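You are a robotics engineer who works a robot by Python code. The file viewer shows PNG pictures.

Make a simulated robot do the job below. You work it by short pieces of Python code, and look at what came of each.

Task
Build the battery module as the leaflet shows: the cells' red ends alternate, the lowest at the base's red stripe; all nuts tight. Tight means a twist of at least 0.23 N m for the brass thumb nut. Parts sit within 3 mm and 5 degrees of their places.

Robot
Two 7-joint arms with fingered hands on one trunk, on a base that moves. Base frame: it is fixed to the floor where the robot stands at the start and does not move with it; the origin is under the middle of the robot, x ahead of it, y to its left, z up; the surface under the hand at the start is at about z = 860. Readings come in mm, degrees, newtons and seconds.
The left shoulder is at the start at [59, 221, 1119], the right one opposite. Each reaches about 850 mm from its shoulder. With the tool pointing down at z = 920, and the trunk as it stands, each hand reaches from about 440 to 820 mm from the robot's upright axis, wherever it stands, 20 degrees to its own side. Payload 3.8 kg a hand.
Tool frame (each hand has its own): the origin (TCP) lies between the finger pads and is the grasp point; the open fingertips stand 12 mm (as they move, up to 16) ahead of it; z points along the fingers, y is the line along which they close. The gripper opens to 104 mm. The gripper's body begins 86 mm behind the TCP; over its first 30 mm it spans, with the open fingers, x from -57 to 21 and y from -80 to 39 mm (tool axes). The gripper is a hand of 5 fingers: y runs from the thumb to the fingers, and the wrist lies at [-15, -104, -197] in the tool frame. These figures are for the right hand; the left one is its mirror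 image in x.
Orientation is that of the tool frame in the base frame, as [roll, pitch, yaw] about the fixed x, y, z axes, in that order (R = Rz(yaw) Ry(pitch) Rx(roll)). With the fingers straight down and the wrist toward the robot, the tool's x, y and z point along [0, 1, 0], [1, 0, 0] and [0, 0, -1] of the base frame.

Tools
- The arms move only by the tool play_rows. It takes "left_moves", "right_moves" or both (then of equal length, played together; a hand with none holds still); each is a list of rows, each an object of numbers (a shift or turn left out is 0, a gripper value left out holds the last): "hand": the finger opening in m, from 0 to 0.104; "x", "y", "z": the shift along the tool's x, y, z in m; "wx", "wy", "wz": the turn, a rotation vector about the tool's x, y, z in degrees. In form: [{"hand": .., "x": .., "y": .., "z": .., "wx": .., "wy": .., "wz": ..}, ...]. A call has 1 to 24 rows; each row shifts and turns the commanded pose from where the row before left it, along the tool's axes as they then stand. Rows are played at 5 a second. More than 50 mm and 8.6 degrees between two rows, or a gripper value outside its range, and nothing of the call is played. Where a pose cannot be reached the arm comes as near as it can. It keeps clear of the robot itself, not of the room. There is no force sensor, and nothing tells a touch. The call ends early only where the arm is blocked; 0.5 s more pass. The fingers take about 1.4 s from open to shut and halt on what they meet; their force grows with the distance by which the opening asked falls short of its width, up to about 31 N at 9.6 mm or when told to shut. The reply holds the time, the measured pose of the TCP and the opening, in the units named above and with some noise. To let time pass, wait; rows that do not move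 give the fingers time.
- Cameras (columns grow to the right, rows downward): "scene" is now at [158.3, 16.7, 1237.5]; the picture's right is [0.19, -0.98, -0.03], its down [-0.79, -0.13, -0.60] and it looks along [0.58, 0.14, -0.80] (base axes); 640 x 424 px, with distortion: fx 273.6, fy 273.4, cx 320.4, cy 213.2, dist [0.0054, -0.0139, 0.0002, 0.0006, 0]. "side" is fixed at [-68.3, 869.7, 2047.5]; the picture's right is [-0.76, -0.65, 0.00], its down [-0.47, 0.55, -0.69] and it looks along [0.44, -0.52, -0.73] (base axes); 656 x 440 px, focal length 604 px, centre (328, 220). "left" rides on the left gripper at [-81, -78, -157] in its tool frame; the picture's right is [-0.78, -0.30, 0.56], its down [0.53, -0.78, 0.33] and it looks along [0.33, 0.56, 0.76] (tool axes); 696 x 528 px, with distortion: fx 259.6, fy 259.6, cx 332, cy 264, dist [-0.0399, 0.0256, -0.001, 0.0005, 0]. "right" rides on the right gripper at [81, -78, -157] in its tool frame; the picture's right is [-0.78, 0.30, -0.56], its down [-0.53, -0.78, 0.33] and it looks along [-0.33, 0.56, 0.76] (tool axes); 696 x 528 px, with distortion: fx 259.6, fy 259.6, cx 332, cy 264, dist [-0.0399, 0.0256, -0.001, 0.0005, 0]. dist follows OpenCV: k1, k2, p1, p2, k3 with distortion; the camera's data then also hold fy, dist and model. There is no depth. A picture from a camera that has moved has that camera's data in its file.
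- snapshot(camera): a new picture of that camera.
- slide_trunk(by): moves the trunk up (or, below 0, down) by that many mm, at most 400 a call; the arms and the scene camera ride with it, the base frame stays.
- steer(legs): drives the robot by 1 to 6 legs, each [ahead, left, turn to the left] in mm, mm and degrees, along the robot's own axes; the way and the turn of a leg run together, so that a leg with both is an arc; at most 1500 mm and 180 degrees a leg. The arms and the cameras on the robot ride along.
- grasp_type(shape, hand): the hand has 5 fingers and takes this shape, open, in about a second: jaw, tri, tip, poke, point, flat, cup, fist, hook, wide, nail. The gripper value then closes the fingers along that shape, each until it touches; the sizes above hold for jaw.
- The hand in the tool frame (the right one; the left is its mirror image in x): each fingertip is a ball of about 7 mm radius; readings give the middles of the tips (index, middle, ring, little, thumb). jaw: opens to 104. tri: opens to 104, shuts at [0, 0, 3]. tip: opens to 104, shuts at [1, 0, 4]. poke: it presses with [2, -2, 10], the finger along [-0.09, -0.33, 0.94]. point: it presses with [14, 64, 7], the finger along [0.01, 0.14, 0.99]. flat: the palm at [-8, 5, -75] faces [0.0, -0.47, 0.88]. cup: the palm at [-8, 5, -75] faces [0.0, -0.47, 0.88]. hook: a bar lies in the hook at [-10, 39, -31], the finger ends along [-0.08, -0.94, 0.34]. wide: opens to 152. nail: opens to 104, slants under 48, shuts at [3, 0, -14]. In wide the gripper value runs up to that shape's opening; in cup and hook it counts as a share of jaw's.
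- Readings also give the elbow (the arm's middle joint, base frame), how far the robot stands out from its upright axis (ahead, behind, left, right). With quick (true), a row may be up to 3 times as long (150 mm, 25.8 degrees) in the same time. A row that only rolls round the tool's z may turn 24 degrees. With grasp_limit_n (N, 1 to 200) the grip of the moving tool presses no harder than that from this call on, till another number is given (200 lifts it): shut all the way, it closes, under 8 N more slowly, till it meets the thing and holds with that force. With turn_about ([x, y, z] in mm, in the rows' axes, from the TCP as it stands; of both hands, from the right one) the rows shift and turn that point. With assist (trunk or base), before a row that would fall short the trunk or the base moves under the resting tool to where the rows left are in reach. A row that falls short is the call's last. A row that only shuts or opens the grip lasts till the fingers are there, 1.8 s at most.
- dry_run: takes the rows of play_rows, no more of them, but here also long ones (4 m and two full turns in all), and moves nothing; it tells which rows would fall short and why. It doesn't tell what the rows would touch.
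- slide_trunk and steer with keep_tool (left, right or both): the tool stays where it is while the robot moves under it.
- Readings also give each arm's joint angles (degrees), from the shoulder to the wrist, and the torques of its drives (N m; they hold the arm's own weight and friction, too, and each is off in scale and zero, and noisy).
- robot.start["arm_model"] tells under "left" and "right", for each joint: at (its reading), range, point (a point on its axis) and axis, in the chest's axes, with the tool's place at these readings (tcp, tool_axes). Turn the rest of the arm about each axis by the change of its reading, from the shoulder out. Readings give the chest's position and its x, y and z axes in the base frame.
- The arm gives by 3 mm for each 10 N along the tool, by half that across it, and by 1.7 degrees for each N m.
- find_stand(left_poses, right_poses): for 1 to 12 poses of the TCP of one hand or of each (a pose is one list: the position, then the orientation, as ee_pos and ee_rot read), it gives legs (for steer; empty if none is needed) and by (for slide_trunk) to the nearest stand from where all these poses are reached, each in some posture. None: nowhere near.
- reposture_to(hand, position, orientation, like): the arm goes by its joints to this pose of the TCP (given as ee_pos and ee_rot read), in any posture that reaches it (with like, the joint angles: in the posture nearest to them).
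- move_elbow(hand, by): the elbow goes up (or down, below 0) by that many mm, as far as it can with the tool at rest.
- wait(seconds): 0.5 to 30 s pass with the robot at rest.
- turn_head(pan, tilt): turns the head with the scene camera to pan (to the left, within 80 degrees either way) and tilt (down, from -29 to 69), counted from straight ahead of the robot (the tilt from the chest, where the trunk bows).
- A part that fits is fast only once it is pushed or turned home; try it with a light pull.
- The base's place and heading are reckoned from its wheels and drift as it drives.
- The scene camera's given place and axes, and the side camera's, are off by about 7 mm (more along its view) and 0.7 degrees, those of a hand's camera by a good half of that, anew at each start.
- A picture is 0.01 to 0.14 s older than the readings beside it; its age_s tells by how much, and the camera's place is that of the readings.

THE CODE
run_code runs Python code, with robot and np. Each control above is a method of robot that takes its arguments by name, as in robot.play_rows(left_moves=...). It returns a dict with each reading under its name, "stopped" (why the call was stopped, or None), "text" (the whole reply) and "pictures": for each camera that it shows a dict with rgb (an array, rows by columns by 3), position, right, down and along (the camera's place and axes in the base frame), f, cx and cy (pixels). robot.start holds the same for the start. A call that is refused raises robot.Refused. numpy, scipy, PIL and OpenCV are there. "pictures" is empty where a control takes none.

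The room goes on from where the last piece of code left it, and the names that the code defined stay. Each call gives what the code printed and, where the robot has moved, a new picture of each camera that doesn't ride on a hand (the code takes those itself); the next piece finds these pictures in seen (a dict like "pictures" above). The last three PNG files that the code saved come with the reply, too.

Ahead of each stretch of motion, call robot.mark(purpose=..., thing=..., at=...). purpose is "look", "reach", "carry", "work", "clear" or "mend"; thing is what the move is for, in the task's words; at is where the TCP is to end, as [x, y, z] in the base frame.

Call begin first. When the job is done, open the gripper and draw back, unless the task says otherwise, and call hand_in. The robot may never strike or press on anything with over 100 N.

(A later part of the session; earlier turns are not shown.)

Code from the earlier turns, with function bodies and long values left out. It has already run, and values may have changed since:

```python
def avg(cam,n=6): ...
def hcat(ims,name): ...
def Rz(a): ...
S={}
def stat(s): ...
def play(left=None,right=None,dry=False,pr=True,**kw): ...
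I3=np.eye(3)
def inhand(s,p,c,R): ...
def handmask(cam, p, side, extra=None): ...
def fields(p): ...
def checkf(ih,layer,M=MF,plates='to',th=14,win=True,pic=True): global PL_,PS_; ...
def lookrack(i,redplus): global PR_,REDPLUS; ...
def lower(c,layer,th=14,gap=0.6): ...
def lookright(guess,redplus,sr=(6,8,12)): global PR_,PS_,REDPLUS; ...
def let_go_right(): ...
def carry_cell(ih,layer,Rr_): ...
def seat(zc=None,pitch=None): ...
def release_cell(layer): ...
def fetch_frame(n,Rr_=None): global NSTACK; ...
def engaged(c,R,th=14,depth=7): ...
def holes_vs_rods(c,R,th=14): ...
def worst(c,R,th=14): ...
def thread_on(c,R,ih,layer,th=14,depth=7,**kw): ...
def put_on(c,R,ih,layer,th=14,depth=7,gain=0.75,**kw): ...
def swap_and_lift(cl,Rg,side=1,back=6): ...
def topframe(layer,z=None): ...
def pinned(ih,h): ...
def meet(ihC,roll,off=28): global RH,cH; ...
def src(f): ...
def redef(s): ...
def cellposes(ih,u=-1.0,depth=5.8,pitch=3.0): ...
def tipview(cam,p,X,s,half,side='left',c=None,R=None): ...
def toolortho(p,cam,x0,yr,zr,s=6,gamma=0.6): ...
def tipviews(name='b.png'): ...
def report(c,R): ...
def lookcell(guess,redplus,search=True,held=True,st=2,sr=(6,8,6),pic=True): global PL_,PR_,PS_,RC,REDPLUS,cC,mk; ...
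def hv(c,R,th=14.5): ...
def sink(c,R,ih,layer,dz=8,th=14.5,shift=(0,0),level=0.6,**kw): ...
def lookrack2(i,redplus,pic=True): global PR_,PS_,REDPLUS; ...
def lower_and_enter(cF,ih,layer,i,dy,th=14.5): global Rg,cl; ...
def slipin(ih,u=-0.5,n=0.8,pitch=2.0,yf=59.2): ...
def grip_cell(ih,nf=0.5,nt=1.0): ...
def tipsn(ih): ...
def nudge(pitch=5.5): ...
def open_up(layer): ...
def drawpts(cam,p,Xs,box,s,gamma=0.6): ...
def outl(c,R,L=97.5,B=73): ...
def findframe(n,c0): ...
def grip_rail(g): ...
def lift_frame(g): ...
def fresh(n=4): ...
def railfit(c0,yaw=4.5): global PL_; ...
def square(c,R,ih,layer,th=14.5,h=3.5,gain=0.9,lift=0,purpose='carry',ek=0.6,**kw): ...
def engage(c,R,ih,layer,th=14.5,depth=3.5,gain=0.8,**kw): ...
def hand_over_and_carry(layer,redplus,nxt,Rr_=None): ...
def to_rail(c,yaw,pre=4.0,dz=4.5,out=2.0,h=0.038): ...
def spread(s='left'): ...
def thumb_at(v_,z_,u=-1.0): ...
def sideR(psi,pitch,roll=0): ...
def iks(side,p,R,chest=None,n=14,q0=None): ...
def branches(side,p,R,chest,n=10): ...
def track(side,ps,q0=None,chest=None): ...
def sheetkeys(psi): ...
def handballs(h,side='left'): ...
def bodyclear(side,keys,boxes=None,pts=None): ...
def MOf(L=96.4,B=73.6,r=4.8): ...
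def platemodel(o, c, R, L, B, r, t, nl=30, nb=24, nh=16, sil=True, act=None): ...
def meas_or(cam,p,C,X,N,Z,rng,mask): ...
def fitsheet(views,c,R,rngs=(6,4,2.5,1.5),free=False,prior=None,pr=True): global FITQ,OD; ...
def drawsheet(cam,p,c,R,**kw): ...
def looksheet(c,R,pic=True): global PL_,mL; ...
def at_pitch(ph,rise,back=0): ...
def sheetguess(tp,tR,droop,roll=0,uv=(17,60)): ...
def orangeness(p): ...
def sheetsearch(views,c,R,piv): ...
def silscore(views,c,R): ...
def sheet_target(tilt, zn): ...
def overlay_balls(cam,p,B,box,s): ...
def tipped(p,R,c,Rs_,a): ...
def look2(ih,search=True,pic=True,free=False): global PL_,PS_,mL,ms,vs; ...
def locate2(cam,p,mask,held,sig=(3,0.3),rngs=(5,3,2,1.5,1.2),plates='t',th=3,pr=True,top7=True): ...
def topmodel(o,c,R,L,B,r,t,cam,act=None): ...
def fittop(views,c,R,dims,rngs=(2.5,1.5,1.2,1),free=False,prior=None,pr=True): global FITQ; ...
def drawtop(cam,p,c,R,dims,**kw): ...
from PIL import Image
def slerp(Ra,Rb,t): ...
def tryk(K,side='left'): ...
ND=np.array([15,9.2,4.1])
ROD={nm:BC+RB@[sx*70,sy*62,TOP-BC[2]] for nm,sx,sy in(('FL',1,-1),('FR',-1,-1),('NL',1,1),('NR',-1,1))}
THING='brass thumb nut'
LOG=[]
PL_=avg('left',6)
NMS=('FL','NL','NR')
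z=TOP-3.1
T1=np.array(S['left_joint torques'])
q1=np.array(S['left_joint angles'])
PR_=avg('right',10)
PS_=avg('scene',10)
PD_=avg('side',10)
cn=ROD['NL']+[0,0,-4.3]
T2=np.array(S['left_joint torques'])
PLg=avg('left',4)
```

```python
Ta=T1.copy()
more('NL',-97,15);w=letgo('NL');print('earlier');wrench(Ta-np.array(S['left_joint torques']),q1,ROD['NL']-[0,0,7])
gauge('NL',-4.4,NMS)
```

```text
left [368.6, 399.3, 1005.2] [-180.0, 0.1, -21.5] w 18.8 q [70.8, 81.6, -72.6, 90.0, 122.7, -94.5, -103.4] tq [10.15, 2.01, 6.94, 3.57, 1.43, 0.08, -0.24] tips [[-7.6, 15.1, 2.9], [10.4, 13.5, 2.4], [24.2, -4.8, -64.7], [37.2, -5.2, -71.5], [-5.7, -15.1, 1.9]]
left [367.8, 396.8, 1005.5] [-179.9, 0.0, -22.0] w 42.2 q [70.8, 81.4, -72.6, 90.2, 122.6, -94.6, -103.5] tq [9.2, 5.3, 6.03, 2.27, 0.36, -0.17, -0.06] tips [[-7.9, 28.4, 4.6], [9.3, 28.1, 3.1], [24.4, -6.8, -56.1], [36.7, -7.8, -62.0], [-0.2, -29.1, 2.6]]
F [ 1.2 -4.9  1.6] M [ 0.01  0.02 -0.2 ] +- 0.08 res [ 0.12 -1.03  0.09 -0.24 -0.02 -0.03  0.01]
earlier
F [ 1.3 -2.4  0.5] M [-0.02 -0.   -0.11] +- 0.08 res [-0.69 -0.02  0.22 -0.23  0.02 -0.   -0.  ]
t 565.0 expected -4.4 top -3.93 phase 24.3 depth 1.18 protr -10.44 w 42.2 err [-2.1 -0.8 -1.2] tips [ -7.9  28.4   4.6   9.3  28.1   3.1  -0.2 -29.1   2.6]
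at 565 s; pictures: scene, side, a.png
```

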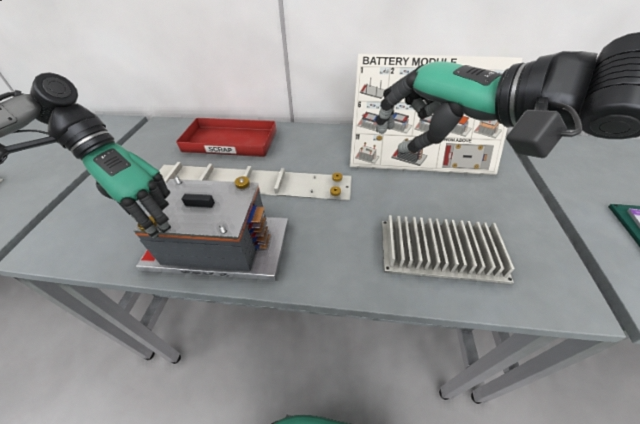

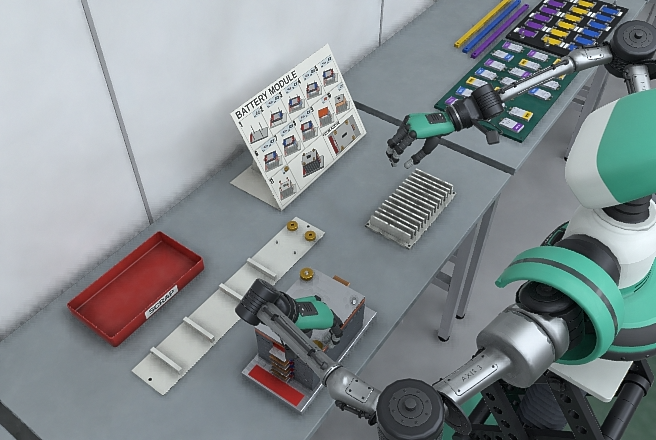

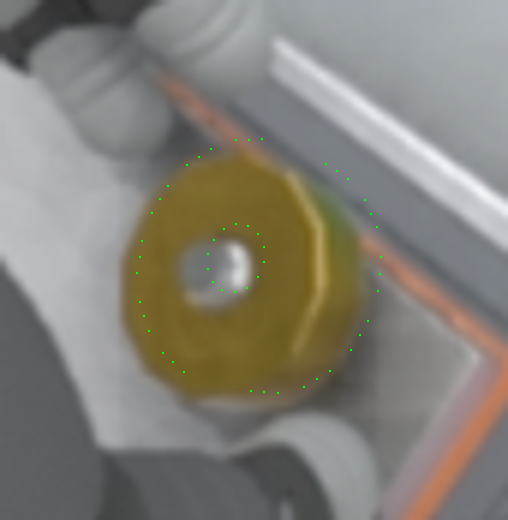

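```python
redef('''
def goldc(p,rod,zt):
    # centre of the nut's outline in the top plane, from its colour
    im,g=holeview(p,rod,zt-5,half=28,px=4);X,Y=np.meshgrid(g,g);sat=(im[...,0]-im[...,2])/(im[...,0]+im[...,2]+1);gr=im[...,1]/(im[...,0]+1)
    m=((sat>0.22)&(gr>0.68)).astype(np.uint8);n,lab,st,ce=cv2.connectedComponentsWithStats(m);k=1+np.argmax(st[1:,4])
    hull=cv2.convexHull(np.argwhere(lab==k)[:,::-1].astype(np.int32));mm=np.zeros_like(m);cv2.fillPoly(mm,[hull],1)
    return ROD[rod]+[-Y[mm>0].mean(),-X[mm>0].mean(),zt]
def nutphase(p,rod,zt=-4.4):
    c0=goldc(p,rod,zt);c1,R1,d,k,q=fitnut([('left',p,None,1)],c0,I3,[15,9.6,4.1],free=(0,1,5,6,7),ph=True,rngs=(2,1.5,1),hole=False)
    ray=c1-p['position'];a0=np.arctan2(ray[1],ray[0]);out=[]
    im=cv2.GaussianBlur(p['rgb'].astype(np.float32),(0,0),0.5);C=p.get('C',CAL['left'])
    for lo,hi,ridge in((-80,80,False),(110,250,True)):
        A=a0+np.radians(np.arange(lo,hi,1.0));rr=np.arange(12.3,17,0.05)
        P=c1+np.stack([np.cos(A)[:,None]*rr,np.sin(A)[:,None]*rr,0*A[:,None]*rr],-1);uv=fproj(p,C,P.reshape(-1,3)).astype(np.float32).reshape(len(A),len(rr),2)
        v=cv2.remap(im,uv[...,0],uv[...,1],cv2.INTER_CUBIC)
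        if ridge: f=v[...,0]+v[...,1];f=f-0.5*(np.roll(f,16,1)+np.roll(f,-16,1));f[:,:16]=0;f[:,-16:]=0
        else: s=(v[...,0]-v[...,2]);f=-np.gradient(s,axis=1)
        w=np.clip(f-0.5*f.max(1,keepdims=True),0,None);r=(w*rr).sum(1)/(w.sum(1)+1e-9);st=np.clip(f.max(1),0,None);st=np.minimum(st/np.percentile(st,70),1)
        t=(A-A.mean());B=np.c_[np.cos(12*A),np.sin(12*A),np.ones(len(A)),t,t*t,t**3];x=least_squares(lambda x:st*(B@x-r),np.r_[0,0,14.5,0,0,0],loss='cauchy',f_scale=0.12).x
        out.append((round(float(np.degrees(np.arctan2(x[1],x[0]))/12%30),1),round(float(np.hypot(x[0],x[1])),2)))
    return round(R2rpy(R1)[2]%30,1),out,c1,R1,d
''')
ims=[]
for rod,zm,ph,p in [LOG[-2],LOG[-1]]+[l for l in LOG if l[0]=='FR'][-2:]:
    a,o,c1,R1,d=nutphase(p,rod);print(rod,a,o,(c1-ROD[rod]).round(1),d.round(1));ims.append(drawnut('left',p,c1,R1,d,size=430,hole=False))
hcat(ims,'a.png')
```

```text
NL 12.4 [(12.4, 0.12), (11.7, 0.04)] [ 3.  -0.3 -4.4] [15.1  9.6  4.1]
NL 25.1 [(4.1, 0.12), (1.3, 0.08)] [ 4.   0.9 -4.4] [16.3  4.3  4.1]
FR 10.1 [(9.2, 0.14), (7.1, 0.22)] [ 0.6 -1.7 -4.4] [15.   9.8  4.1]
FR 29.5 [(2.7, 0.16), (0.2, 0.24)] [ 1.8 -0.5 -4.4] [15.4  8.9  4.1]
at 565 s; pictures: a.png
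```

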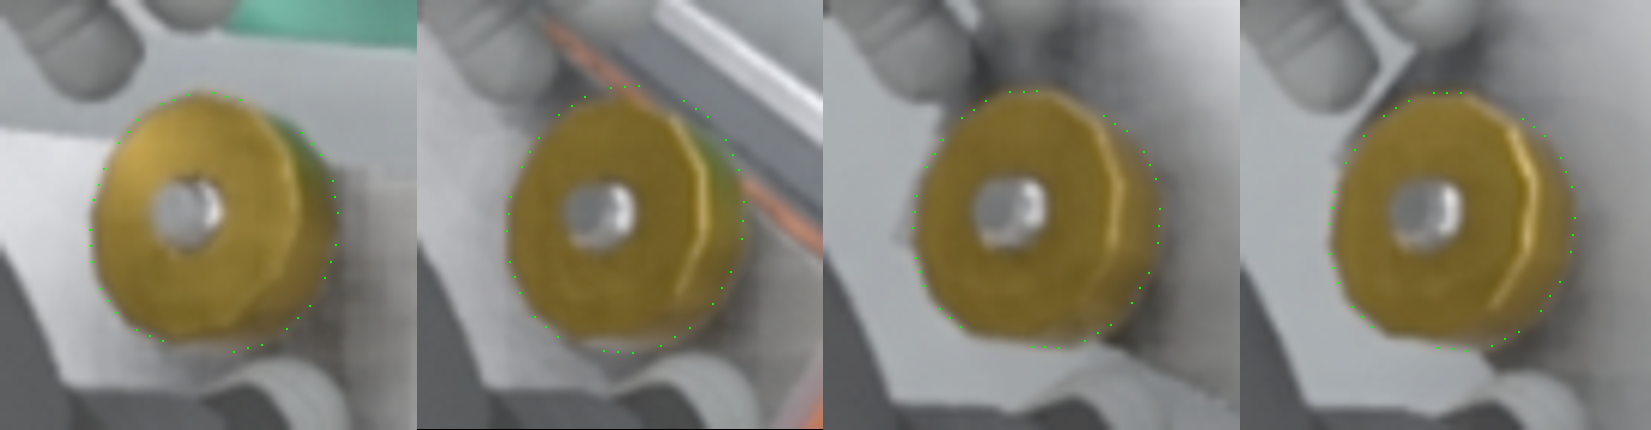

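```python
twist('NL',-112,-72)
PLg=avg('left',4);around('left',PLg,ROD['NL']-[0,0,8],40,500).save('b.png')
w=letgo('NL');PL_=avg('left',6);a,o,c1,R1,d=nutphase(PL_,'NL');print(a,o,(c1-ROD['NL']).round(1),d.round(1));drawnut('left',PL_,c1,R1,d,size=430,hole=False).save('a.png')
```

```text
left [372.9, 393.5, 1006.6] [179.8, 0.0, -18.6] w 0.1 q [67.5, 82.1, -69.0, 90.7, 123.1, -92.9, -100.8] tq [5.83, 7.61, 3.9, 1.43, -0.36, -1.78, 0.19] tips [[-11.7, 7.5, 5.6], [9.1, 1.6, 2.6], [25.4, -5.1, -65.7], [36.2, -6.4, -70.0], [-7.7, -18.1, 2.4]]
left [368.4, 395.5, 1005.7] [179.9, 0.0, -18.2] w 41.6 q [67.3, 82.6, -69.1, 91.1, 123.2, -92.6, -100.7] tq [9.15, 5.73, 6.41, 2.08, 0.41, -0.15, -0.07] tips [[-9.1, 27.0, 3.4], [8.8, 28.1, 4.0], [24.5, -7.3, -55.7], [36.4, -8.2, -61.9], [0.2, -29.0, 3.4]]
F [-7.2  3.3 -3. ] M [-0.01  0.01 -0.02] +- 0.08 res [-0.5  -0.39  0.18 -0.34  0.01 -0.01 -0.  ]
13.9 [(16.0, 0.13), (15.3, 0.09)] [ 3.5  1.9 -4.4] [16.1  5.8  4.1]
at 572 s; pictures: scene, side, b.png, a.png
```

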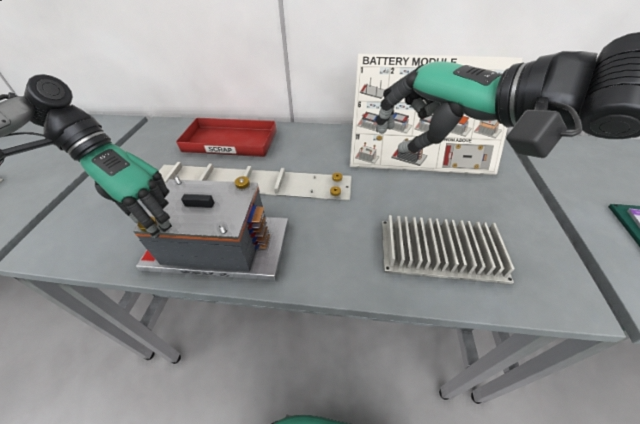

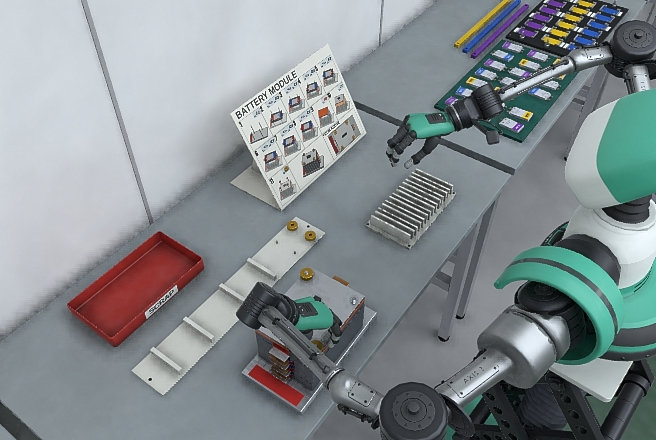

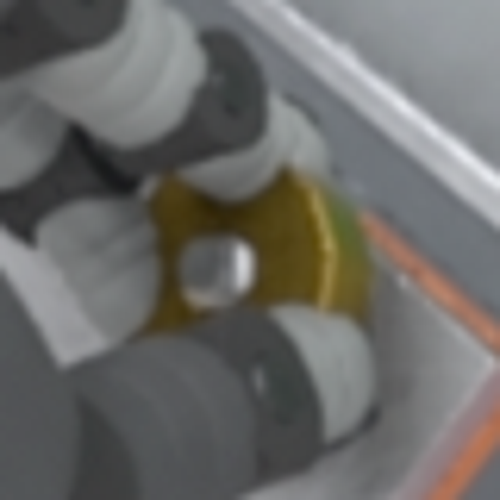

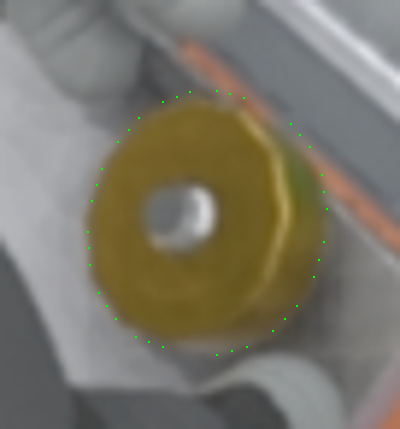

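```python
redef('''
def windto(rod,ya,y0,z,off):
    global OFFN
    keep=OFFN.copy();za=CMD['left'][0][2];K=[];n=int(np.ceil(abs(y0-ya)/22));o0=(ROD[rod]-CMD['left'][0])@CMD['left'][1];o0[2]=0
    for i in range(1,n+1): OFFN=o0+(np.array(off)-o0)*i/n;K.append(npose(rod,ya+(y0-ya)*i/n,za+(TOP+z-za)*i/n,h=0.041))
    OFFN=keep;return K
def looknut(rod,zt=-4.4,n=6,name='a.png'):
    global PL_
    PL_=avg('left',n);a,o,c1,R1,d=nutphase(PL_,rod,zt);c2,R2,d,k,q=fitnut([('left',PL_,tipmask('left',PL_),1)],goldc(PL_,rod,zt),Rz(o[0][0]),[15,9.6,4.1],free=(0,1),ph=False,rngs=(2,1.5,1),hole=False)
    tp,tR=meas('left');print('phase',a,o,'in hand (camera)',inhand('left',PL_,c2,R2)[0].round(1),'(arm)',((ROD[rod]+[0,0,zt]-tp)@tR).round(1),'err',err('left')[0].round(1))
    drawnut('left',PL_,c2,R2,d,size=480,hole=False,m=24).save(name);return o
''')
play(windto('NL',-108,-59.5,-2.2,(0.3,0,0)));o=looknut('NL');stat('left')
```

```text
left t 572.8 n 3 at [366.1, 396.6, 1008.4] err [-1.68 -1.55  0.7 ] [0.09, 0.05, 0.1] w 41.0 q [67.8, 100.7, -75.5, 108.8, 124.3, -58.3, -63.5]
phase 14.1 [(15.1, 0.17), (14.0, 0.19)] in hand (camera) [ 5.3 -1.7  1.3] (arm) [ 2.5 -0.5  2.9] err [-1.7 -1.6  0.7]
left [366.1, 396.6, 1008.4] [-179.9, 0.0, 30.6] w 41.0 q [67.8, 100.7, -75.5, 108.8, 124.3, -58.3, -63.5] tq [5.77, 5.8, 6.64, 1.69, 0.29, 0.33, -0.06] tips [[-9.7, 28.2, 3.9], [9.0, 27.0, 4.2], [24.5, -7.3, -55.7], [36.4, -8.2, -61.9], [0.1, -27.7, 3.6]]
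at 573 s; pictures: scene, side, a.png
```

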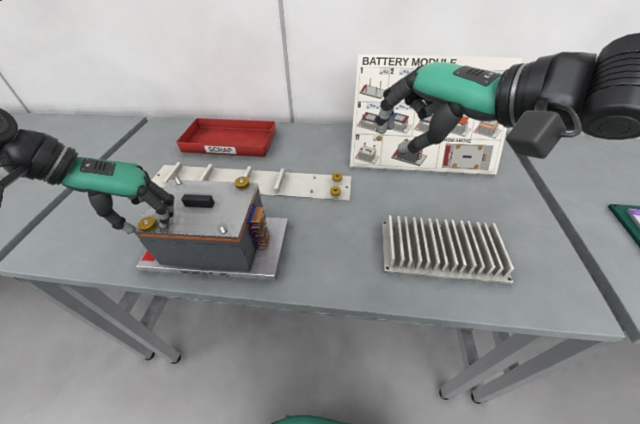

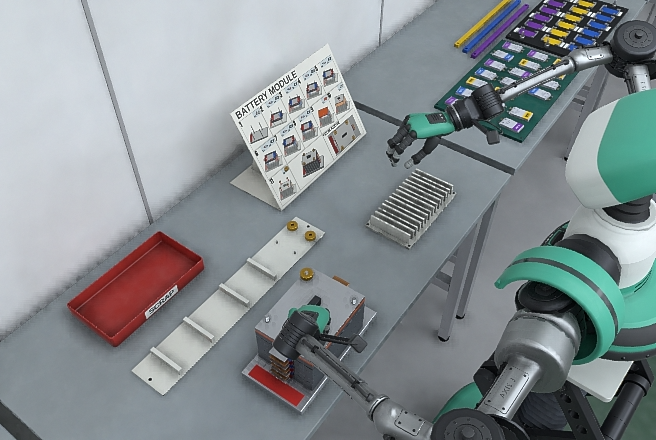

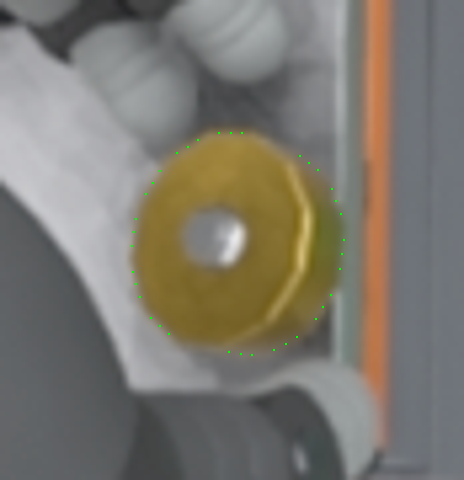

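```python
PR_=avg('right',10);PS_=avg('scene',10);PD_=avg('side',10);cn=ROD['NL']+[0,0,-4.4];V=[]
for cam,p,sg in(('right',PR_,(2,0.3)),('scene',PS_,(0.8,0.08)),('side',PD_,(0.8,0.08))):
    locate4(cam,p,ballmask(cam,p,handmask(cam,p,'left'),[(cn-[0,0,5],18),(ROD['FR']-[0,0,8],19)]),sig=sg,rngs=(3,2,1.5,1.2),nms=('FL','NR'),free=True);V.append((cam,p,tipmask(cam,p),1))
for rod in('NL','FR'):
    c1,R1,d,k,q=fitnut(V[:2] if rod=='NL' else V,ROD[rod]+[0,0,-4.4],Rz(14),ND,free=(0,1,2),ph=False,hole=False,rngs=(2.5,1.5,1));print(rod,(c1-ROD[rod]).round(2),k,round(q,2))
tipsview([('left',PL_,42),('right',PR_,22),('scene',PS_,22)],cn,size=560)
Image.fromarray(PL_['rgb']).resize((1044,792),Image.BICUBIC).save('b.png')
```

```text
loc right 139 0.18 [-1.29 -1.18 -0.22  0.05  0.09  0.1   0.37 -0.18 -0.06  0.4 ]
loc scene 157 0.16 [-0.23  0.18 -0.07 -0.02 -0.02 -0.   -0.09 -0.11 -0.03  0.27]
loc side 198 0.15 [-0.09  0.07  0.06 -0.01 -0.01 -0.02  0.22  0.29  0.05  0.27]
NL [-0.63 -0.12 -2.83] 52 0.21
FR [-0.19  0.52 -3.59] 108 0.16
at 573 s; pictures: a.png, b.png
```

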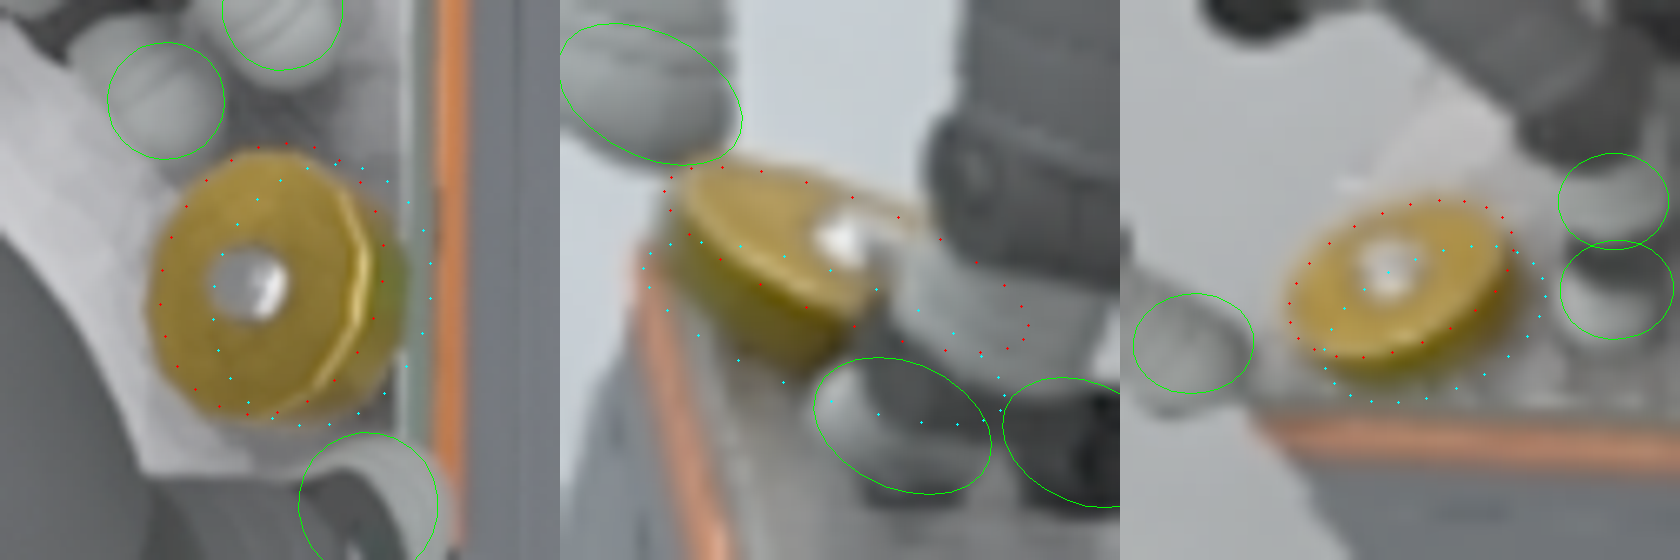

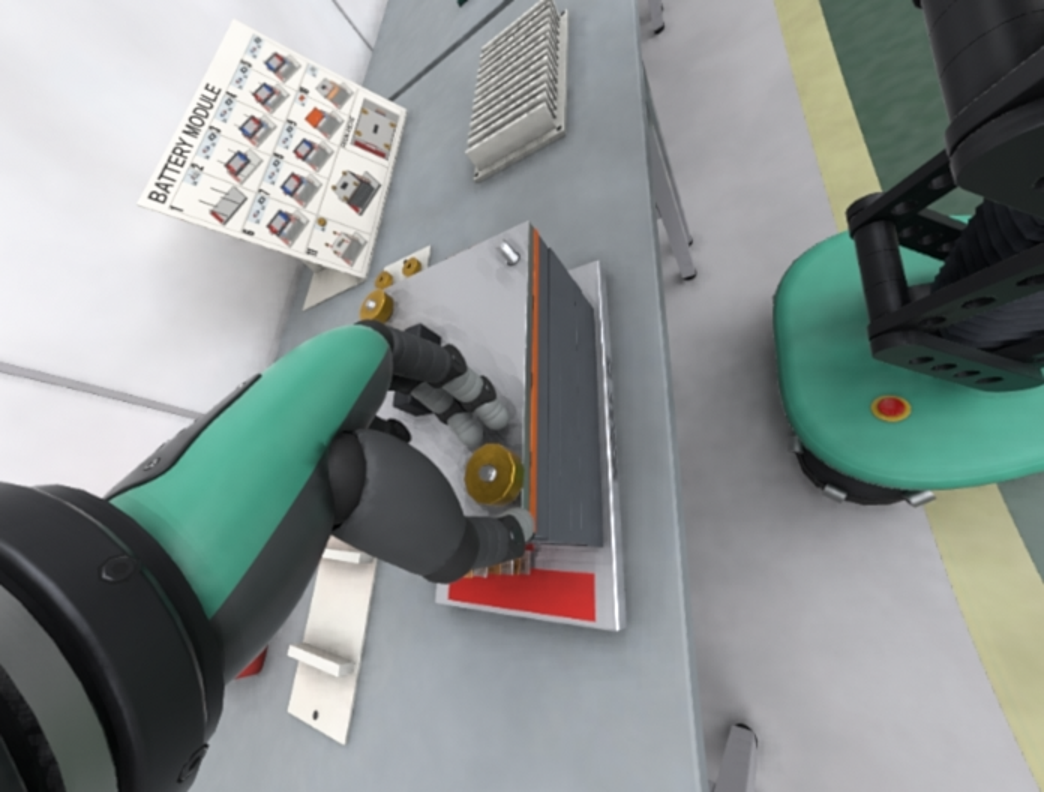

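```python
redef('''
def twist2(rod,y0,sh,ang=27,dz=0,step=9.1):
    # shift the open hand by sh (tool x,y), shut it gently and turn about the nut
    global T1,q1
    p0,R0_=CMD['left'];p=p0+R0_@np.r_[sh,0]+[0,0,dz];K=[dict(p=p,h=0.034,n=1),dict(p=p+[0,0,0.05],h=0.024,n=1),dict(p=p,h=0.010,n=1),dict(p=p+[0,0,0.05],h=0.0,n=1)]
    n=int(np.ceil(ang/step));K+=[dict(p=p,R=down(y0-ang*i/n),n=1) for i in range(1,n+1)]
    play(K,grasp_limit_n=200,pr=False);stat('left');T1=np.array(S['left_joint torques']);q1=np.array(S['left_joint angles']);print('err',err('left')[0]@CMD['left'][1])
def more2(y,ang,step=9.1):
    global T1,q1
    n=int(np.ceil(ang/step));play([dict(R=down(y-ang*i/n),n=1) for i in range(1,n+1)],pr=False);stat('left');T1=np.array(S['left_joint torques']);q1=np.array(S['left_joint angles']);print('err',err('left')[0]@CMD['left'][1])
''')
T0=np.array(S['left_joint torques'])
twist2('NL',-59.5,[1.8,-0.5],dz=-0.3)
PLg=avg('left',4);around('left',PLg,ROD['NL']-[0,0,8],40,500).save('b.png')
for zt_ in(-3.5,): print(nutphase(PLg,'NL',zt_)[:2])
```

```text
left [369.0, 397.6, 1007.1] [-179.9, 0.0, 3.6] w 19.2 q [68.4, 90.8, -73.0, 97.8, 126.4, -77.5, -86.0] tq [7.28, 4.74, 5.97, 2.73, 0.52, -0.57, -0.1] tips [[-7.0, 16.1, 2.5], [8.9, 15.2, 3.0], [25.4, -4.4, -65.6], [37.1, -5.7, -71.3], [-7.2, -15.2, 1.5]]
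err [-0.19  1.89  0.3 ]
(np.float64(18.2), [(15.9, 0.03), (8.6, 0.2)])
at 575 s; pictures: scene, side, b.png
```

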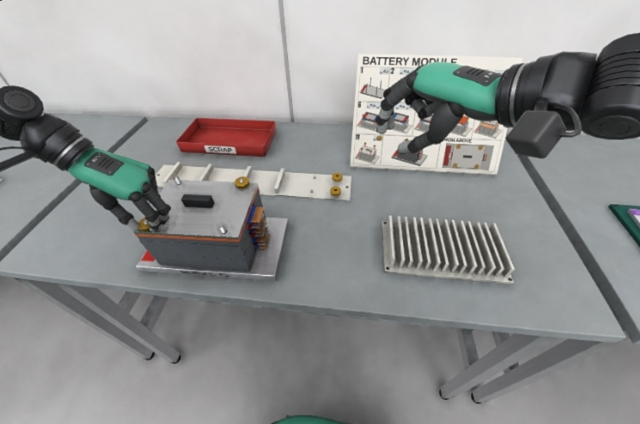

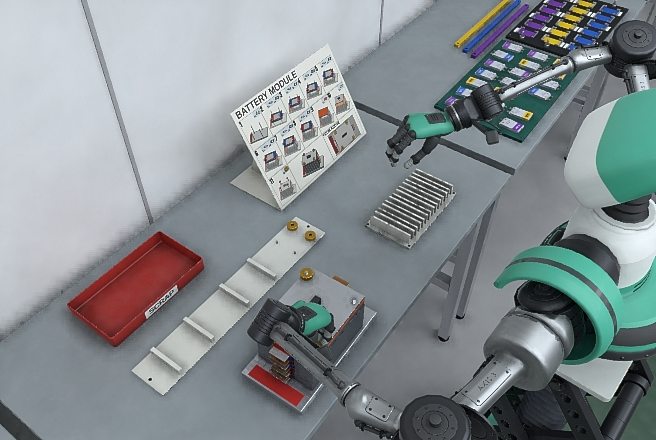

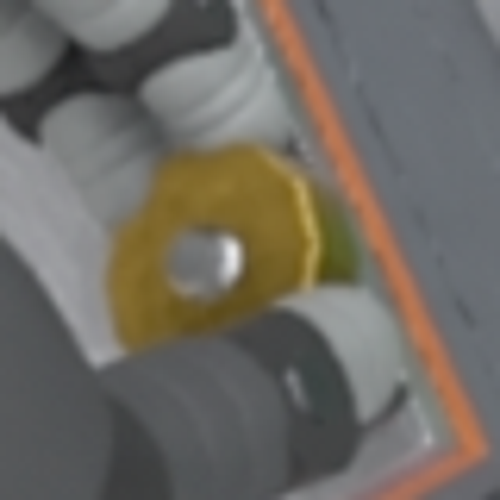

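```python
Ta,qa=T1.copy(),q1.copy()
more2(-86.5,12)
PLg=avg('left',4);around('left',PLg,ROD['NL']-[0,0,8],40,500).save('b.png');print(nutphase(PLg,'NL',-3.5)[:2])
w=letgo('NL');o=looknut('NL',-3.5)
```

```text
left [359.5, 399.9, 1005.4] [179.8, 0.4, -8.2] w 17.5 q [68.5, 86.9, -72.1, 93.9, 125.6, -86.3, -94.5] tq [11.53, 2.54, 9.39, 2.0, 0.96, 2.35, -0.55] tips [[-8.4, 9.8, 1.9], [8.5, 17.8, 4.1], [25.4, -4.4, -65.6], [37.1, -5.7, -71.3], [-2.7, -12.9, 2.5]]
err [-9.53  1.02  2.  ]
(np.float64(13.6), [(10.9, 0.04), (28.4, 0.15)])
left [367.4, 397.5, 1005.4] [179.9, 0.2, -8.7] w 40.7 q [68.7, 86.2, -71.9, 93.6, 125.3, -86.2, -94.7] tq [8.79, 5.98, 6.66, 1.88, 0.49, -0.15, -0.04] tips [[-8.4, 28.1, 4.2], [9.2, 27.6, 4.5], [24.4, -6.9, -55.8], [36.3, -8.2, -62.0], [0.1, -29.2, 2.3]]
F [11.3 -3.4 -0.2] M [ 0.01  0.   -0.13] +- 0.09 res [ 0.04 -0.1   0.07  0.13 -0.02 -0.    0.  ]
phase 10.7 [(19.2, 0.07), (10.7, 0.2)] in hand (camera) [-0.8 -3.2 -2.2] (arm) [ 0.5 -0.9 -1. ] err [-1.7 -2.  -2.2]
at 578 s; pictures: scene, side, b.png, a.png
```

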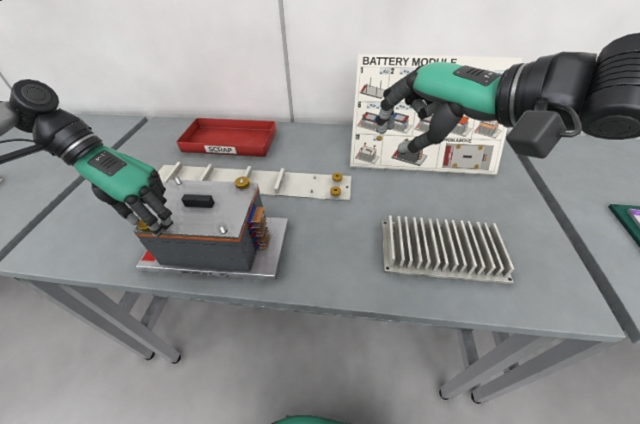

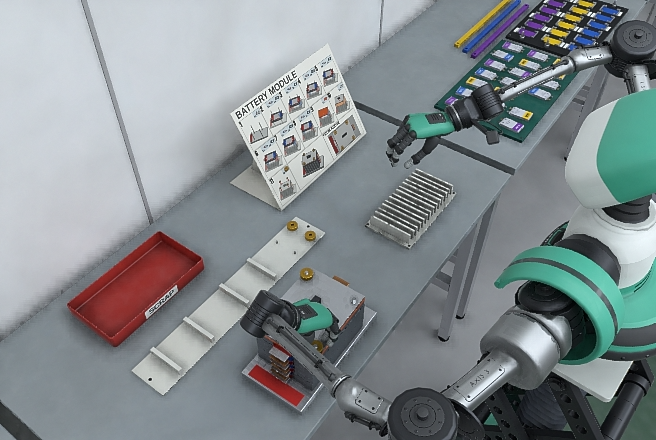

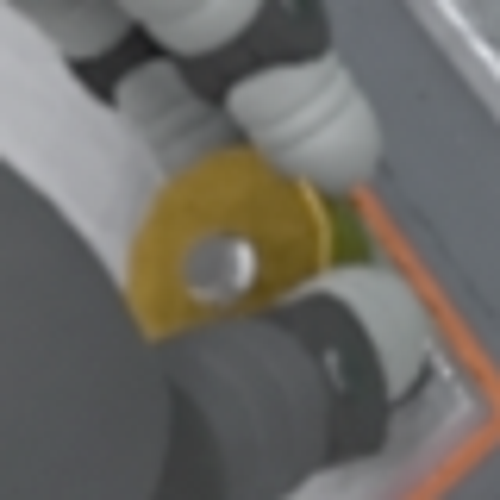

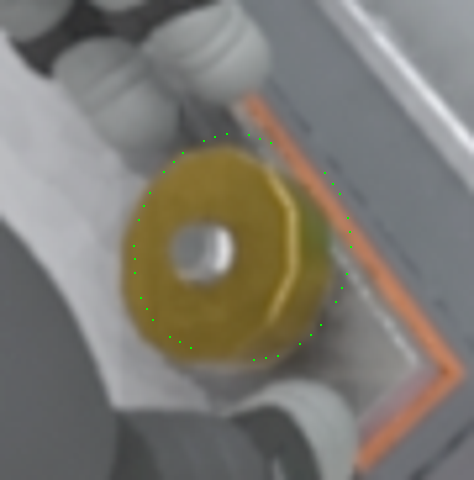

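```python
from scipy import ndimage as ndi
redef('''
def axisc(p,rod,zt):
    im,g=holeview(p,rod,zt/2,half=30,px=6);X,Y=np.meshgrid(g,g);sat=(im[...,0]-im[...,2])/(im[...,0]+im[...,2]+1)
    m=sat>0.25;holes=ndi.binary_fill_holes(m)&~m;lab,n=ndi.label(holes);best=None
    for i in range(1,n+1):
        a=(lab==i).sum()/36;cx,cy=X[lab==i].mean(),Y[lab==i].mean();sc=abs(a-70)+2*np.hypot(cx,cy)
        if best is None or sc<best[0]: best=(sc,cx,cy,a)
    return ROD[rod]+[-best[2],-best[1],zt],best[3]
def phase2(p,c1):
    ray=c1-p['position'];a0=np.arctan2(ray[1],ray[0]);out=[];im=cv2.GaussianBlur(p['rgb'].astype(np.float32),(0,0),0.5);C=p.get('C',CAL['left'])
    for lo,hi,ridge in((-80,80,False),(115,245,True)):
        A=a0+np.radians(np.arange(lo,hi,1.0));rr=np.arange(11.5,17.5,0.05)
        P=c1+np.stack([np.cos(A)[:,None]*rr,np.sin(A)[:,None]*rr,0*A[:,None]*rr],-1);uv=fproj(p,C,P.reshape(-1,3)).astype(np.float32).reshape(len(A),len(rr),2)
        v=cv2.remap(im,uv[...,0],uv[...,1],cv2.INTER_CUBIC)
        if ridge: f=v[...,0]+v[...,1];f=f-0.5*(np.roll(f,16,1)+np.roll(f,-16,1));f[:,:16]=0;f[:,-16:]=0
        else: f=-np.gradient(v[...,0]-v[...,2],axis=1)
        w=np.clip(f-0.5*f.max(1,keepdims=True),0,None);r=(w*rr).sum(1)/(w.sum(1)+1e-9);st=np.clip(f.max(1),0,None);st=np.minimum(st/np.percentile(st,70),1)
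        t=(A-A.mean());B=np.c_[np.cos(12*A),np.sin(12*A),np.ones(len(A)),t,t*t,t**3];x=least_squares(lambda x:st*(B@x-r),np.r_[0,0,14.5,0,0,0],loss='cauchy',f_scale=0.12).x
        out.append((round(float(np.degrees(np.arctan2(x[1],x[0]))/12%30),1),round(float(np.hypot(x[0],x[1])),2),round(float(x[2]),1)))
    return out
def looknut(rod,zt=-4.0,n=6,name='a.png',p=None):
    global PL_
    PL_=p or avg('left',n);c1,a=axisc(PL_,rod,zt);o=phase2(PL_,c1);tp,tR=meas('left');ih=inhand('left',PL_,c1,I3)[0]
    print('phase',o,'area',round(a,1),'in hand (camera)',ih.round(1),'(arm)',((ROD[rod]+[0,0,zt]-tp)@tR).round(1),'err',(err('left')[0]@tR).round(1))
    im=drawnut('left',PL_,c1,Rz(o[1][0]),[15,9.6,4.1],size=480,hole=False,m=24)
    if name: im.save(name)
    return o,ih,im
''')
PLh=PL_;ims=[]
for p in([l[3] for l in LOG if l[0]=='FR'][-2:]): ims.append(looknut('FR',p=p,name=None)[2])
for p in(LOG[-2][3],LOG[-1][3],PLh): ims.append(looknut('NL',p=p,name=None)[2])
hcat([i.resize((340,340)) for i in ims],'a.png')
```

```text
phase [(9.1, 0.11, 15.4), (9.6, 0.2, 13.3)] area 75.5 in hand (camera) [ 1.2 -3.5  0.9] (arm) [156.  103.1  -0.9] err [-1.3  2.2  2.2]
phase [(2.3, 0.12, 15.7), (1.5, 0.22, 13.3)] area 74.1 in hand (camera) [ 0.4 -2.8  1.9] (arm) [156.  103.1  -0.9] err [-1.3  2.2  2.2]
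phase [(12.8, 0.1, 15.3), (19.3, 0.13, 12.9)] area 66.9 in hand (camera) [-0.3 -5.1 -0.1] (arm) [ 0.5 -0.9 -0.5] err [-1.3  2.2  2.2]
phase [(2.3, 0.13, 15.6), (3.1, 0.17, 13.1)] area 71.3 in hand (camera) [ 0.1 -5.4 -0.8] (arm) [ 0.5 -0.9 -0.5] err [-1.3  2.2  2.2]
phase [(16.9, 0.11, 15.5), (18.2, 0.15, 12.9)] area 70.8 in hand (camera) [ 1.4 -4.3 -1.8] (arm) [ 0.5 -0.9 -0.5] err [-1.3  2.2  2.2]
at 578 s; pictures: a.png
```

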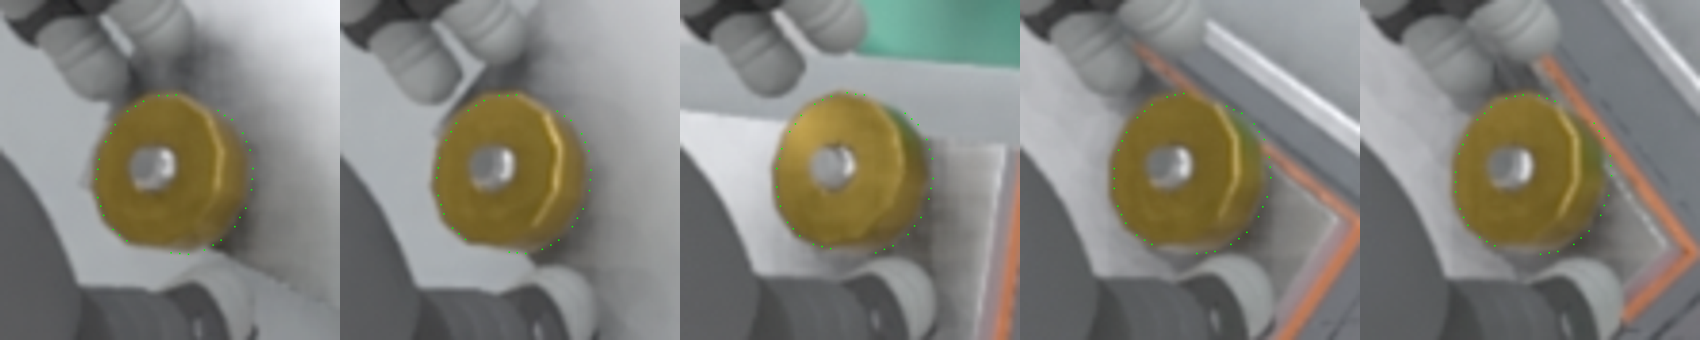

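```python
redef('''
def twist3(rod,y0,sh,ang=22,dz=0,piv=11,close=True,F=200):
    global T1,q1
    p0,R0_=CMD['left'];p=p0+R0_@np.r_[sh,0]+[0,0,dz];K=[dict(p=p,h=0.033,n=1),dict(p=p+[0,0,0.05],h=0.022,n=1),dict(p=p,h=0.0,n=1),dict(p=p+[0,0,0.05],n=1)] if close else []
    n=int(np.ceil(ang/8.4));c=p+R0_@[0,piv,0]
    K+=[dict(p=c-down(y0-ang*i/n)@[0,piv,0],R=down(y0-ang*i/n),n=1) for i in range(1,n+1)]
    play(K,grasp_limit_n=F,pr=False);T1=np.array(S['left_joint torques']);q1=np.array(S['left_joint angles'])
    print('w',S['left_gripper_width'],'tq',T1,'tips',np.array(S['left_fingertips'])[[0,1,4]].ravel());return looknut(rod,name='b.png',n=4)
''')
twist3('NL',-98.5,[0.7,-2.3],dz=0.3)
print('est');wrench(T1-np.array([9.6,5.2,6.2,2.25,0.35,-0.25,-0.05]),q1,ROD['NL']-[0,0,7])
```

```text
w 10.3 tq [ 9.53  6.51  5.34  2.6   0.19 -1.18 -0.05] tips [-14.   13.5   5.    7.8   9.2   2.2  -8.1 -13.6   1.5]
phase [(5.3, 0.31, 15.6), (8.3, 0.23, 13.6)] area 75.8 in hand (camera) [-5.3 -1.  -0.9] (arm) [-7.3  3.6 -0.7] err [3.1 1.1 2.7]
est
F [-3.4  1.4  0.6] M [ 0.01 -0.01 -0.19] +- 0.08 res [ 0.55  0.3  -0.23  0.24 -0.01  0.01  0.  ]
at 580 s; pictures: scene, side, b.png
```

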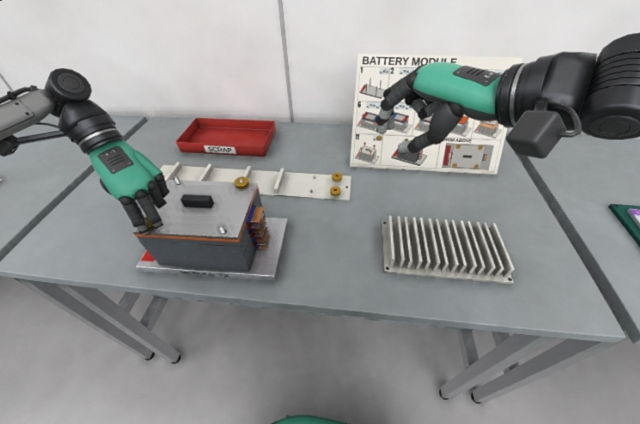

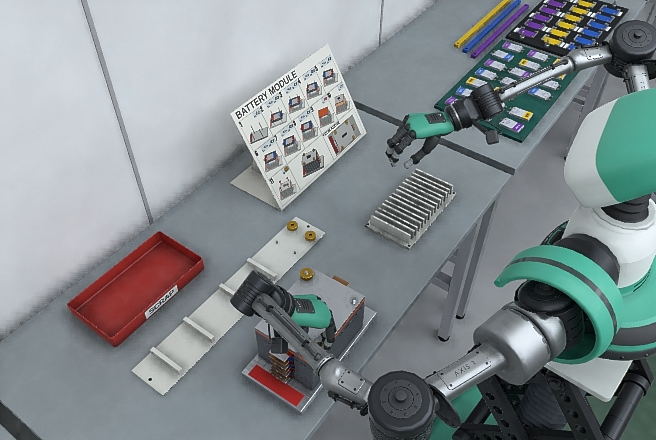

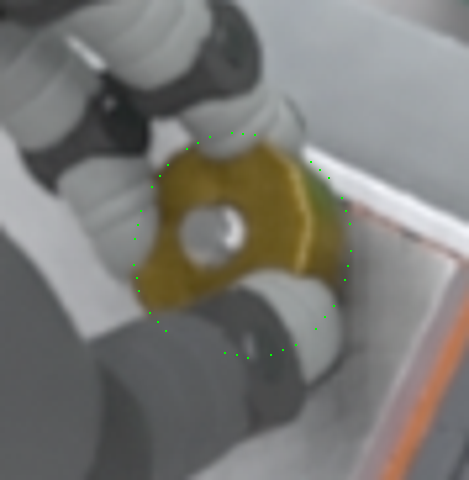

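```python
redef('''
def simtw(F=31,mu=0.7,kt=2.2,kf=4.0,ka=1.4,a0=0,piv=0,ang=45,force=False,kn=9,ky=6.5,M0=1e9,steps=90,xs=(-9,9,0)):
    R=14.7;rb=np.array([7,7,4.3]);kx=np.array([kf,kf,kt]);kyy=np.array([ky/2,ky/2,ky]);sg=np.array([1,1,-1.]);xs=np.array(xs,float)
    yc=sg*np.sqrt((R+rb)**2-(xs-a0)**2);d=F/ky+F/kn*0.6
    B=np.c_[xs-a0,yc];H=np.array([-a0,0.]);ft=np.zeros(3);beta=0;out=[];prevB=B.copy();pal=0;pbeta=0
    for k in range(steps+10):
        al=np.radians(ang)*max(0,k-9)/steps;dd=d*min(1,(k+1)/10);c,s=np.cos(al),np.sin(al);Rm=np.array([[c,-s],[s,c]])
        Hc=np.array([-a0,piv])-Rm@[0,piv];ft0=ft.copy();B0=B.copy();b0=beta
        for it in range(400):
            loc=(B-H)@Rm;fs=np.c_[kx*(xs-loc[:,0]),kyy*(yc-sg*dd-loc[:,1])];Fs=fs@Rm.T
            r=np.linalg.norm(B,axis=1);n=B/r[:,None];t=np.c_[-n[:,1],n[:,0]];N=np.clip(kn*(R+rb-r),0,None)
            slip=((B-B0)*t).sum(1)-rb*(al-pal)-R*(beta-b0);ft=np.clip(ft0+8*slip,-mu*N,mu*N)
            res=Fs+N[:,None]*n-ft[:,None]*t;rH=ka*(Hc-H)-Fs.sum(0);M=R*ft.sum()
            B=B+res*0.05;H=H+rH*0.05
            if M>M0: beta+=(M-M0)*1e-4
            if it>5 and np.abs(res).max()<0.02 and np.abs(rH).max()<0.02: break
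        pal=al;out.append((np.degrees(al),M,(-H@Rm)[0],loc[2,0],-fs[2,1]*-1))
    return np.array(out)
''')
for mu in(0.5,0.8):
  for F in(15,22,31):
    row=[]
    for a0,piv in((0,0),(0,5),(0,11),(-2,0),(-2,5),(-4,0),(2,5),(-4,-5)):
        o=simtw(F=F,mu=mu,a0=a0,piv=piv,steps=45);i=o[:,1].argmax();row.append('%3d@%2d a%4.1f t%5.1f'%(o[i,1],o[i,0],o[i,2],o[i,3]))
    print(mu,F,' | '.join(row))
```

```text
0.5 15 174@32 a 1.9 t -4.4 | 197@27 a-1.1 t -3.7 | 192@14 a-1.4 t -3.7 | 185@13 a-2.9 t -2.7 | 169@11 a-3.0 t -2.8 | 137@45 a-7.1 t -0.3 | 172@45 a 2.1 t -4.8 | 199@45 a-4.4 t -1.6
0.5 22 234@21 a-0.5 t -4.4 | 256@22 a-1.2 t -5.1 | 285@24 a-2.1 t -6.1 | 285@21 a-3.1 t -4.9 | 253@18 a-3.6 t -4.6 | 187@10 a-5.2 t -2.8 | 192@18 a 1.2 t -4.2 | 229@45 a-7.0 t -0.5
0.5 31 297@31 a-0.9 t -6.4 | 328@34 a-1.8 t -7.6 | 377@37 a-3.2 t -9.2 | 389@33 a-3.7 t -7.5 | 369@29 a-4.6 t -7.6 | 260@16 a-5.9 t -4.4 | 243@28 a 0.6 t -6.2 | 296@18 a-5.8 t -4.7
0.8 15 267@18 a-0.8 t -4.3 | 306@44 a-1.3 t -6.0 | 311@22 a-2.0 t -6.0 | 317@21 a-3.5 t -4.7 | 292@18 a-3.7 t -4.8 | 254@14 a-5.3 t -3.8 | 228@45 a 3.2 t -6.3 | 298@45 a-5.7 t -2.6
0.8 22 371@27 a-1.6 t -6.4 | 397@29 a-2.4 t -7.3 | 439@44 a-2.5 t-10.0 | 454@32 a-4.0 t -7.6 | 433@29 a-4.9 t -7.7 | 381@25 a-6.0 t -6.3 | 317@25 a 0.0 t -6.2 | 436@29 a-5.6 t -6.6
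0.8 31 483@40 a-2.5 t -9.4 | 533@43 a-4.1 t-10.9 | 546@45 a-5.3 t-12.1 | 591@45 a-5.4 t-10.8 | 579@45 a-6.2 t-11.5 | 550@42 a-7.1 t-10.1 | 415@37 a-1.3 t -9.1 | 617@45 a-6.7 t-10.4
at 580 s; pictures: none, as the robot has not moved
```

```python
w=letgo('NL');o,ih_,im=looknut('NL',name='b.png')
play(windto('NL',-120.5,-68,-3.0,(-1.5,2.0,0)));o,ih_,im=looknut('NL');T0=np.array(S['left_joint torques']);print(T0)
```

```text
left [372.7, 398.7, 1005.8] [-179.9, 0.2, -30.7] w 42.6 q [69.9, 77.6, -70.3, 87.0, 119.8, -100.8, -109.6] tq [10.8, 4.7, 6.48, 1.92, 0.42, -0.34, -0.04] tips [[-8.9, 28.0, 4.1], [8.8, 28.8, 3.4], [25.3, -7.9, -55.4], [36.8, -7.9, -62.1], [0.2, -29.4, 2.8]]
F [-3.7  1.1 -1. ] M [ 0.   -0.02 -0.17] +- 0.09 res [-0.05  0.98 -0.    0.52 -0.    0.03 -0.  ]
phase [(9.1, 0.12, 15.4), (9.1, 0.13, 13.1)] area 70.6 in hand (camera) [-2.7 -0.9 -1.2] (arm) [-3.8  2.7 -0.1] err [-0.4  2.   2.3]
Traceback (most recent call last):
  File "code277", line 2, in <module>
    play(windto('NL',-120.5,-68,-3.0,(-1.5,2.0,0)));o,ih_,im=looknut('NL');T0=np.array(S['left_joint torques']);print(T0)
    ~~~~^^^^^^^^^^^^^^^^^^^^^^^^^^^^^^^^^^^^^^^^^^^
  File "code12", line 36, in play
    r=robot.play_rows(**{s+'_moves':torows(CMD[s],ps[s][a:a+m]) for s in ps},**kw);upd(r,False)
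Refused: row 1 steps farther than a row can; nothing moved
at 582 s; pictures: scene, side, b.png
```

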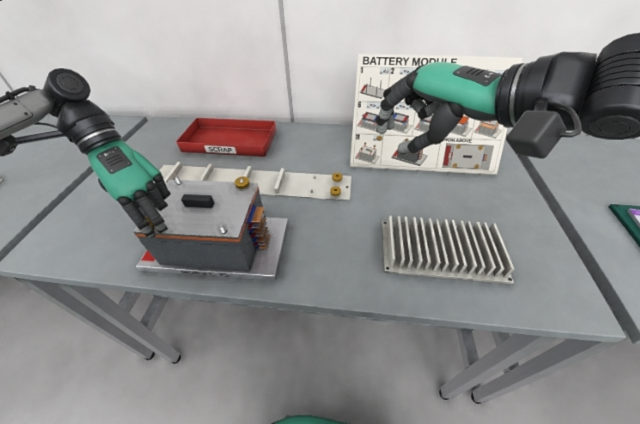

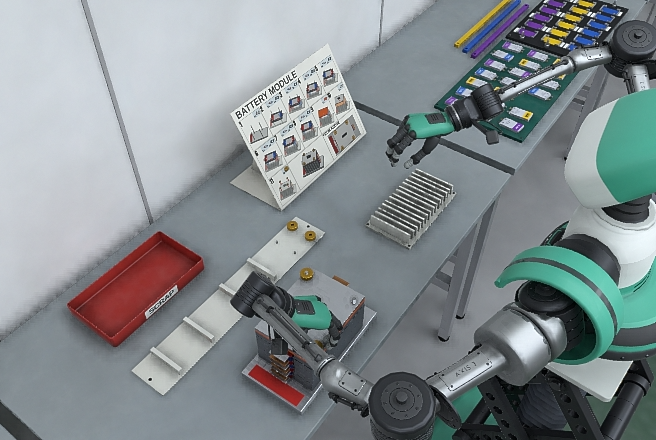

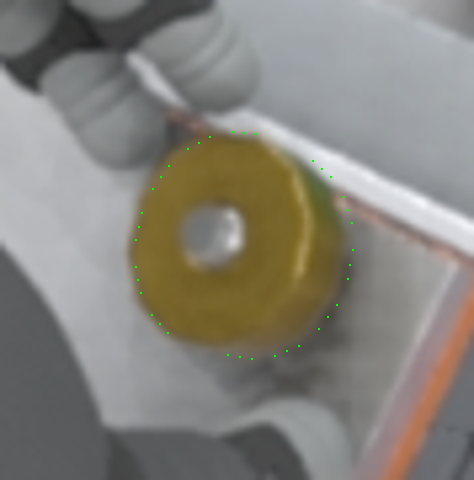

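```python
redef('''
def windto(rod,ya,y0,z,off,h=0.041):
    global OFFN
    keep=OFFN.copy();za=CMD['left'][0][2];o0=(ROD[rod]-CMD['left'][0])@CMD['left'][1];o0[2]=0
    for n in range(int(np.ceil(abs(y0-ya)/23)),30):
        K=[]
        for i in range(1,n+1): OFFN=o0+(np.array(off)-o0)*i/n;K.append(npose(rod,ya+(y0-ya)*i/n,za+(TOP+z-za)*i/n,h=h))
        d,a=maxstep(K)
        if a<=8.5 or d<=1.5: break
    OFFN=keep;return K
''')
K=windto('NL',-120.5,-66,-3.0,(-2.0,2.5,0));print(len(K),maxstep(K))
play(K);o,ih_,im=looknut('NL');T0=np.array(S['left_joint torques']);print(T0)
```

```text
5 (np.float64(1.4), np.float64(10.9))
left t 583.4 n 5 at [366.8, 398.6, 1006.6] err [-2.05 -2.8  -0.3 ] [-0.14, -0.17, 0.1] w 42.3 q [63.1, 98.8, -70.8, 105.8, 126.9, -62.2, -70.6]
phase [(8.1, 0.1, 15.6), (13.7, 0.13, 13.2)] area 72.2 in hand (camera) [ 3.1 -1.3  0.7] (arm) [1.  0.8 0.7] err [-3.   1.7  0.3]
[ 6.9   6.92  6.59  1.19  0.46  0.11 -0.1 ]
at 583 s; pictures: scene, side, a.png
```

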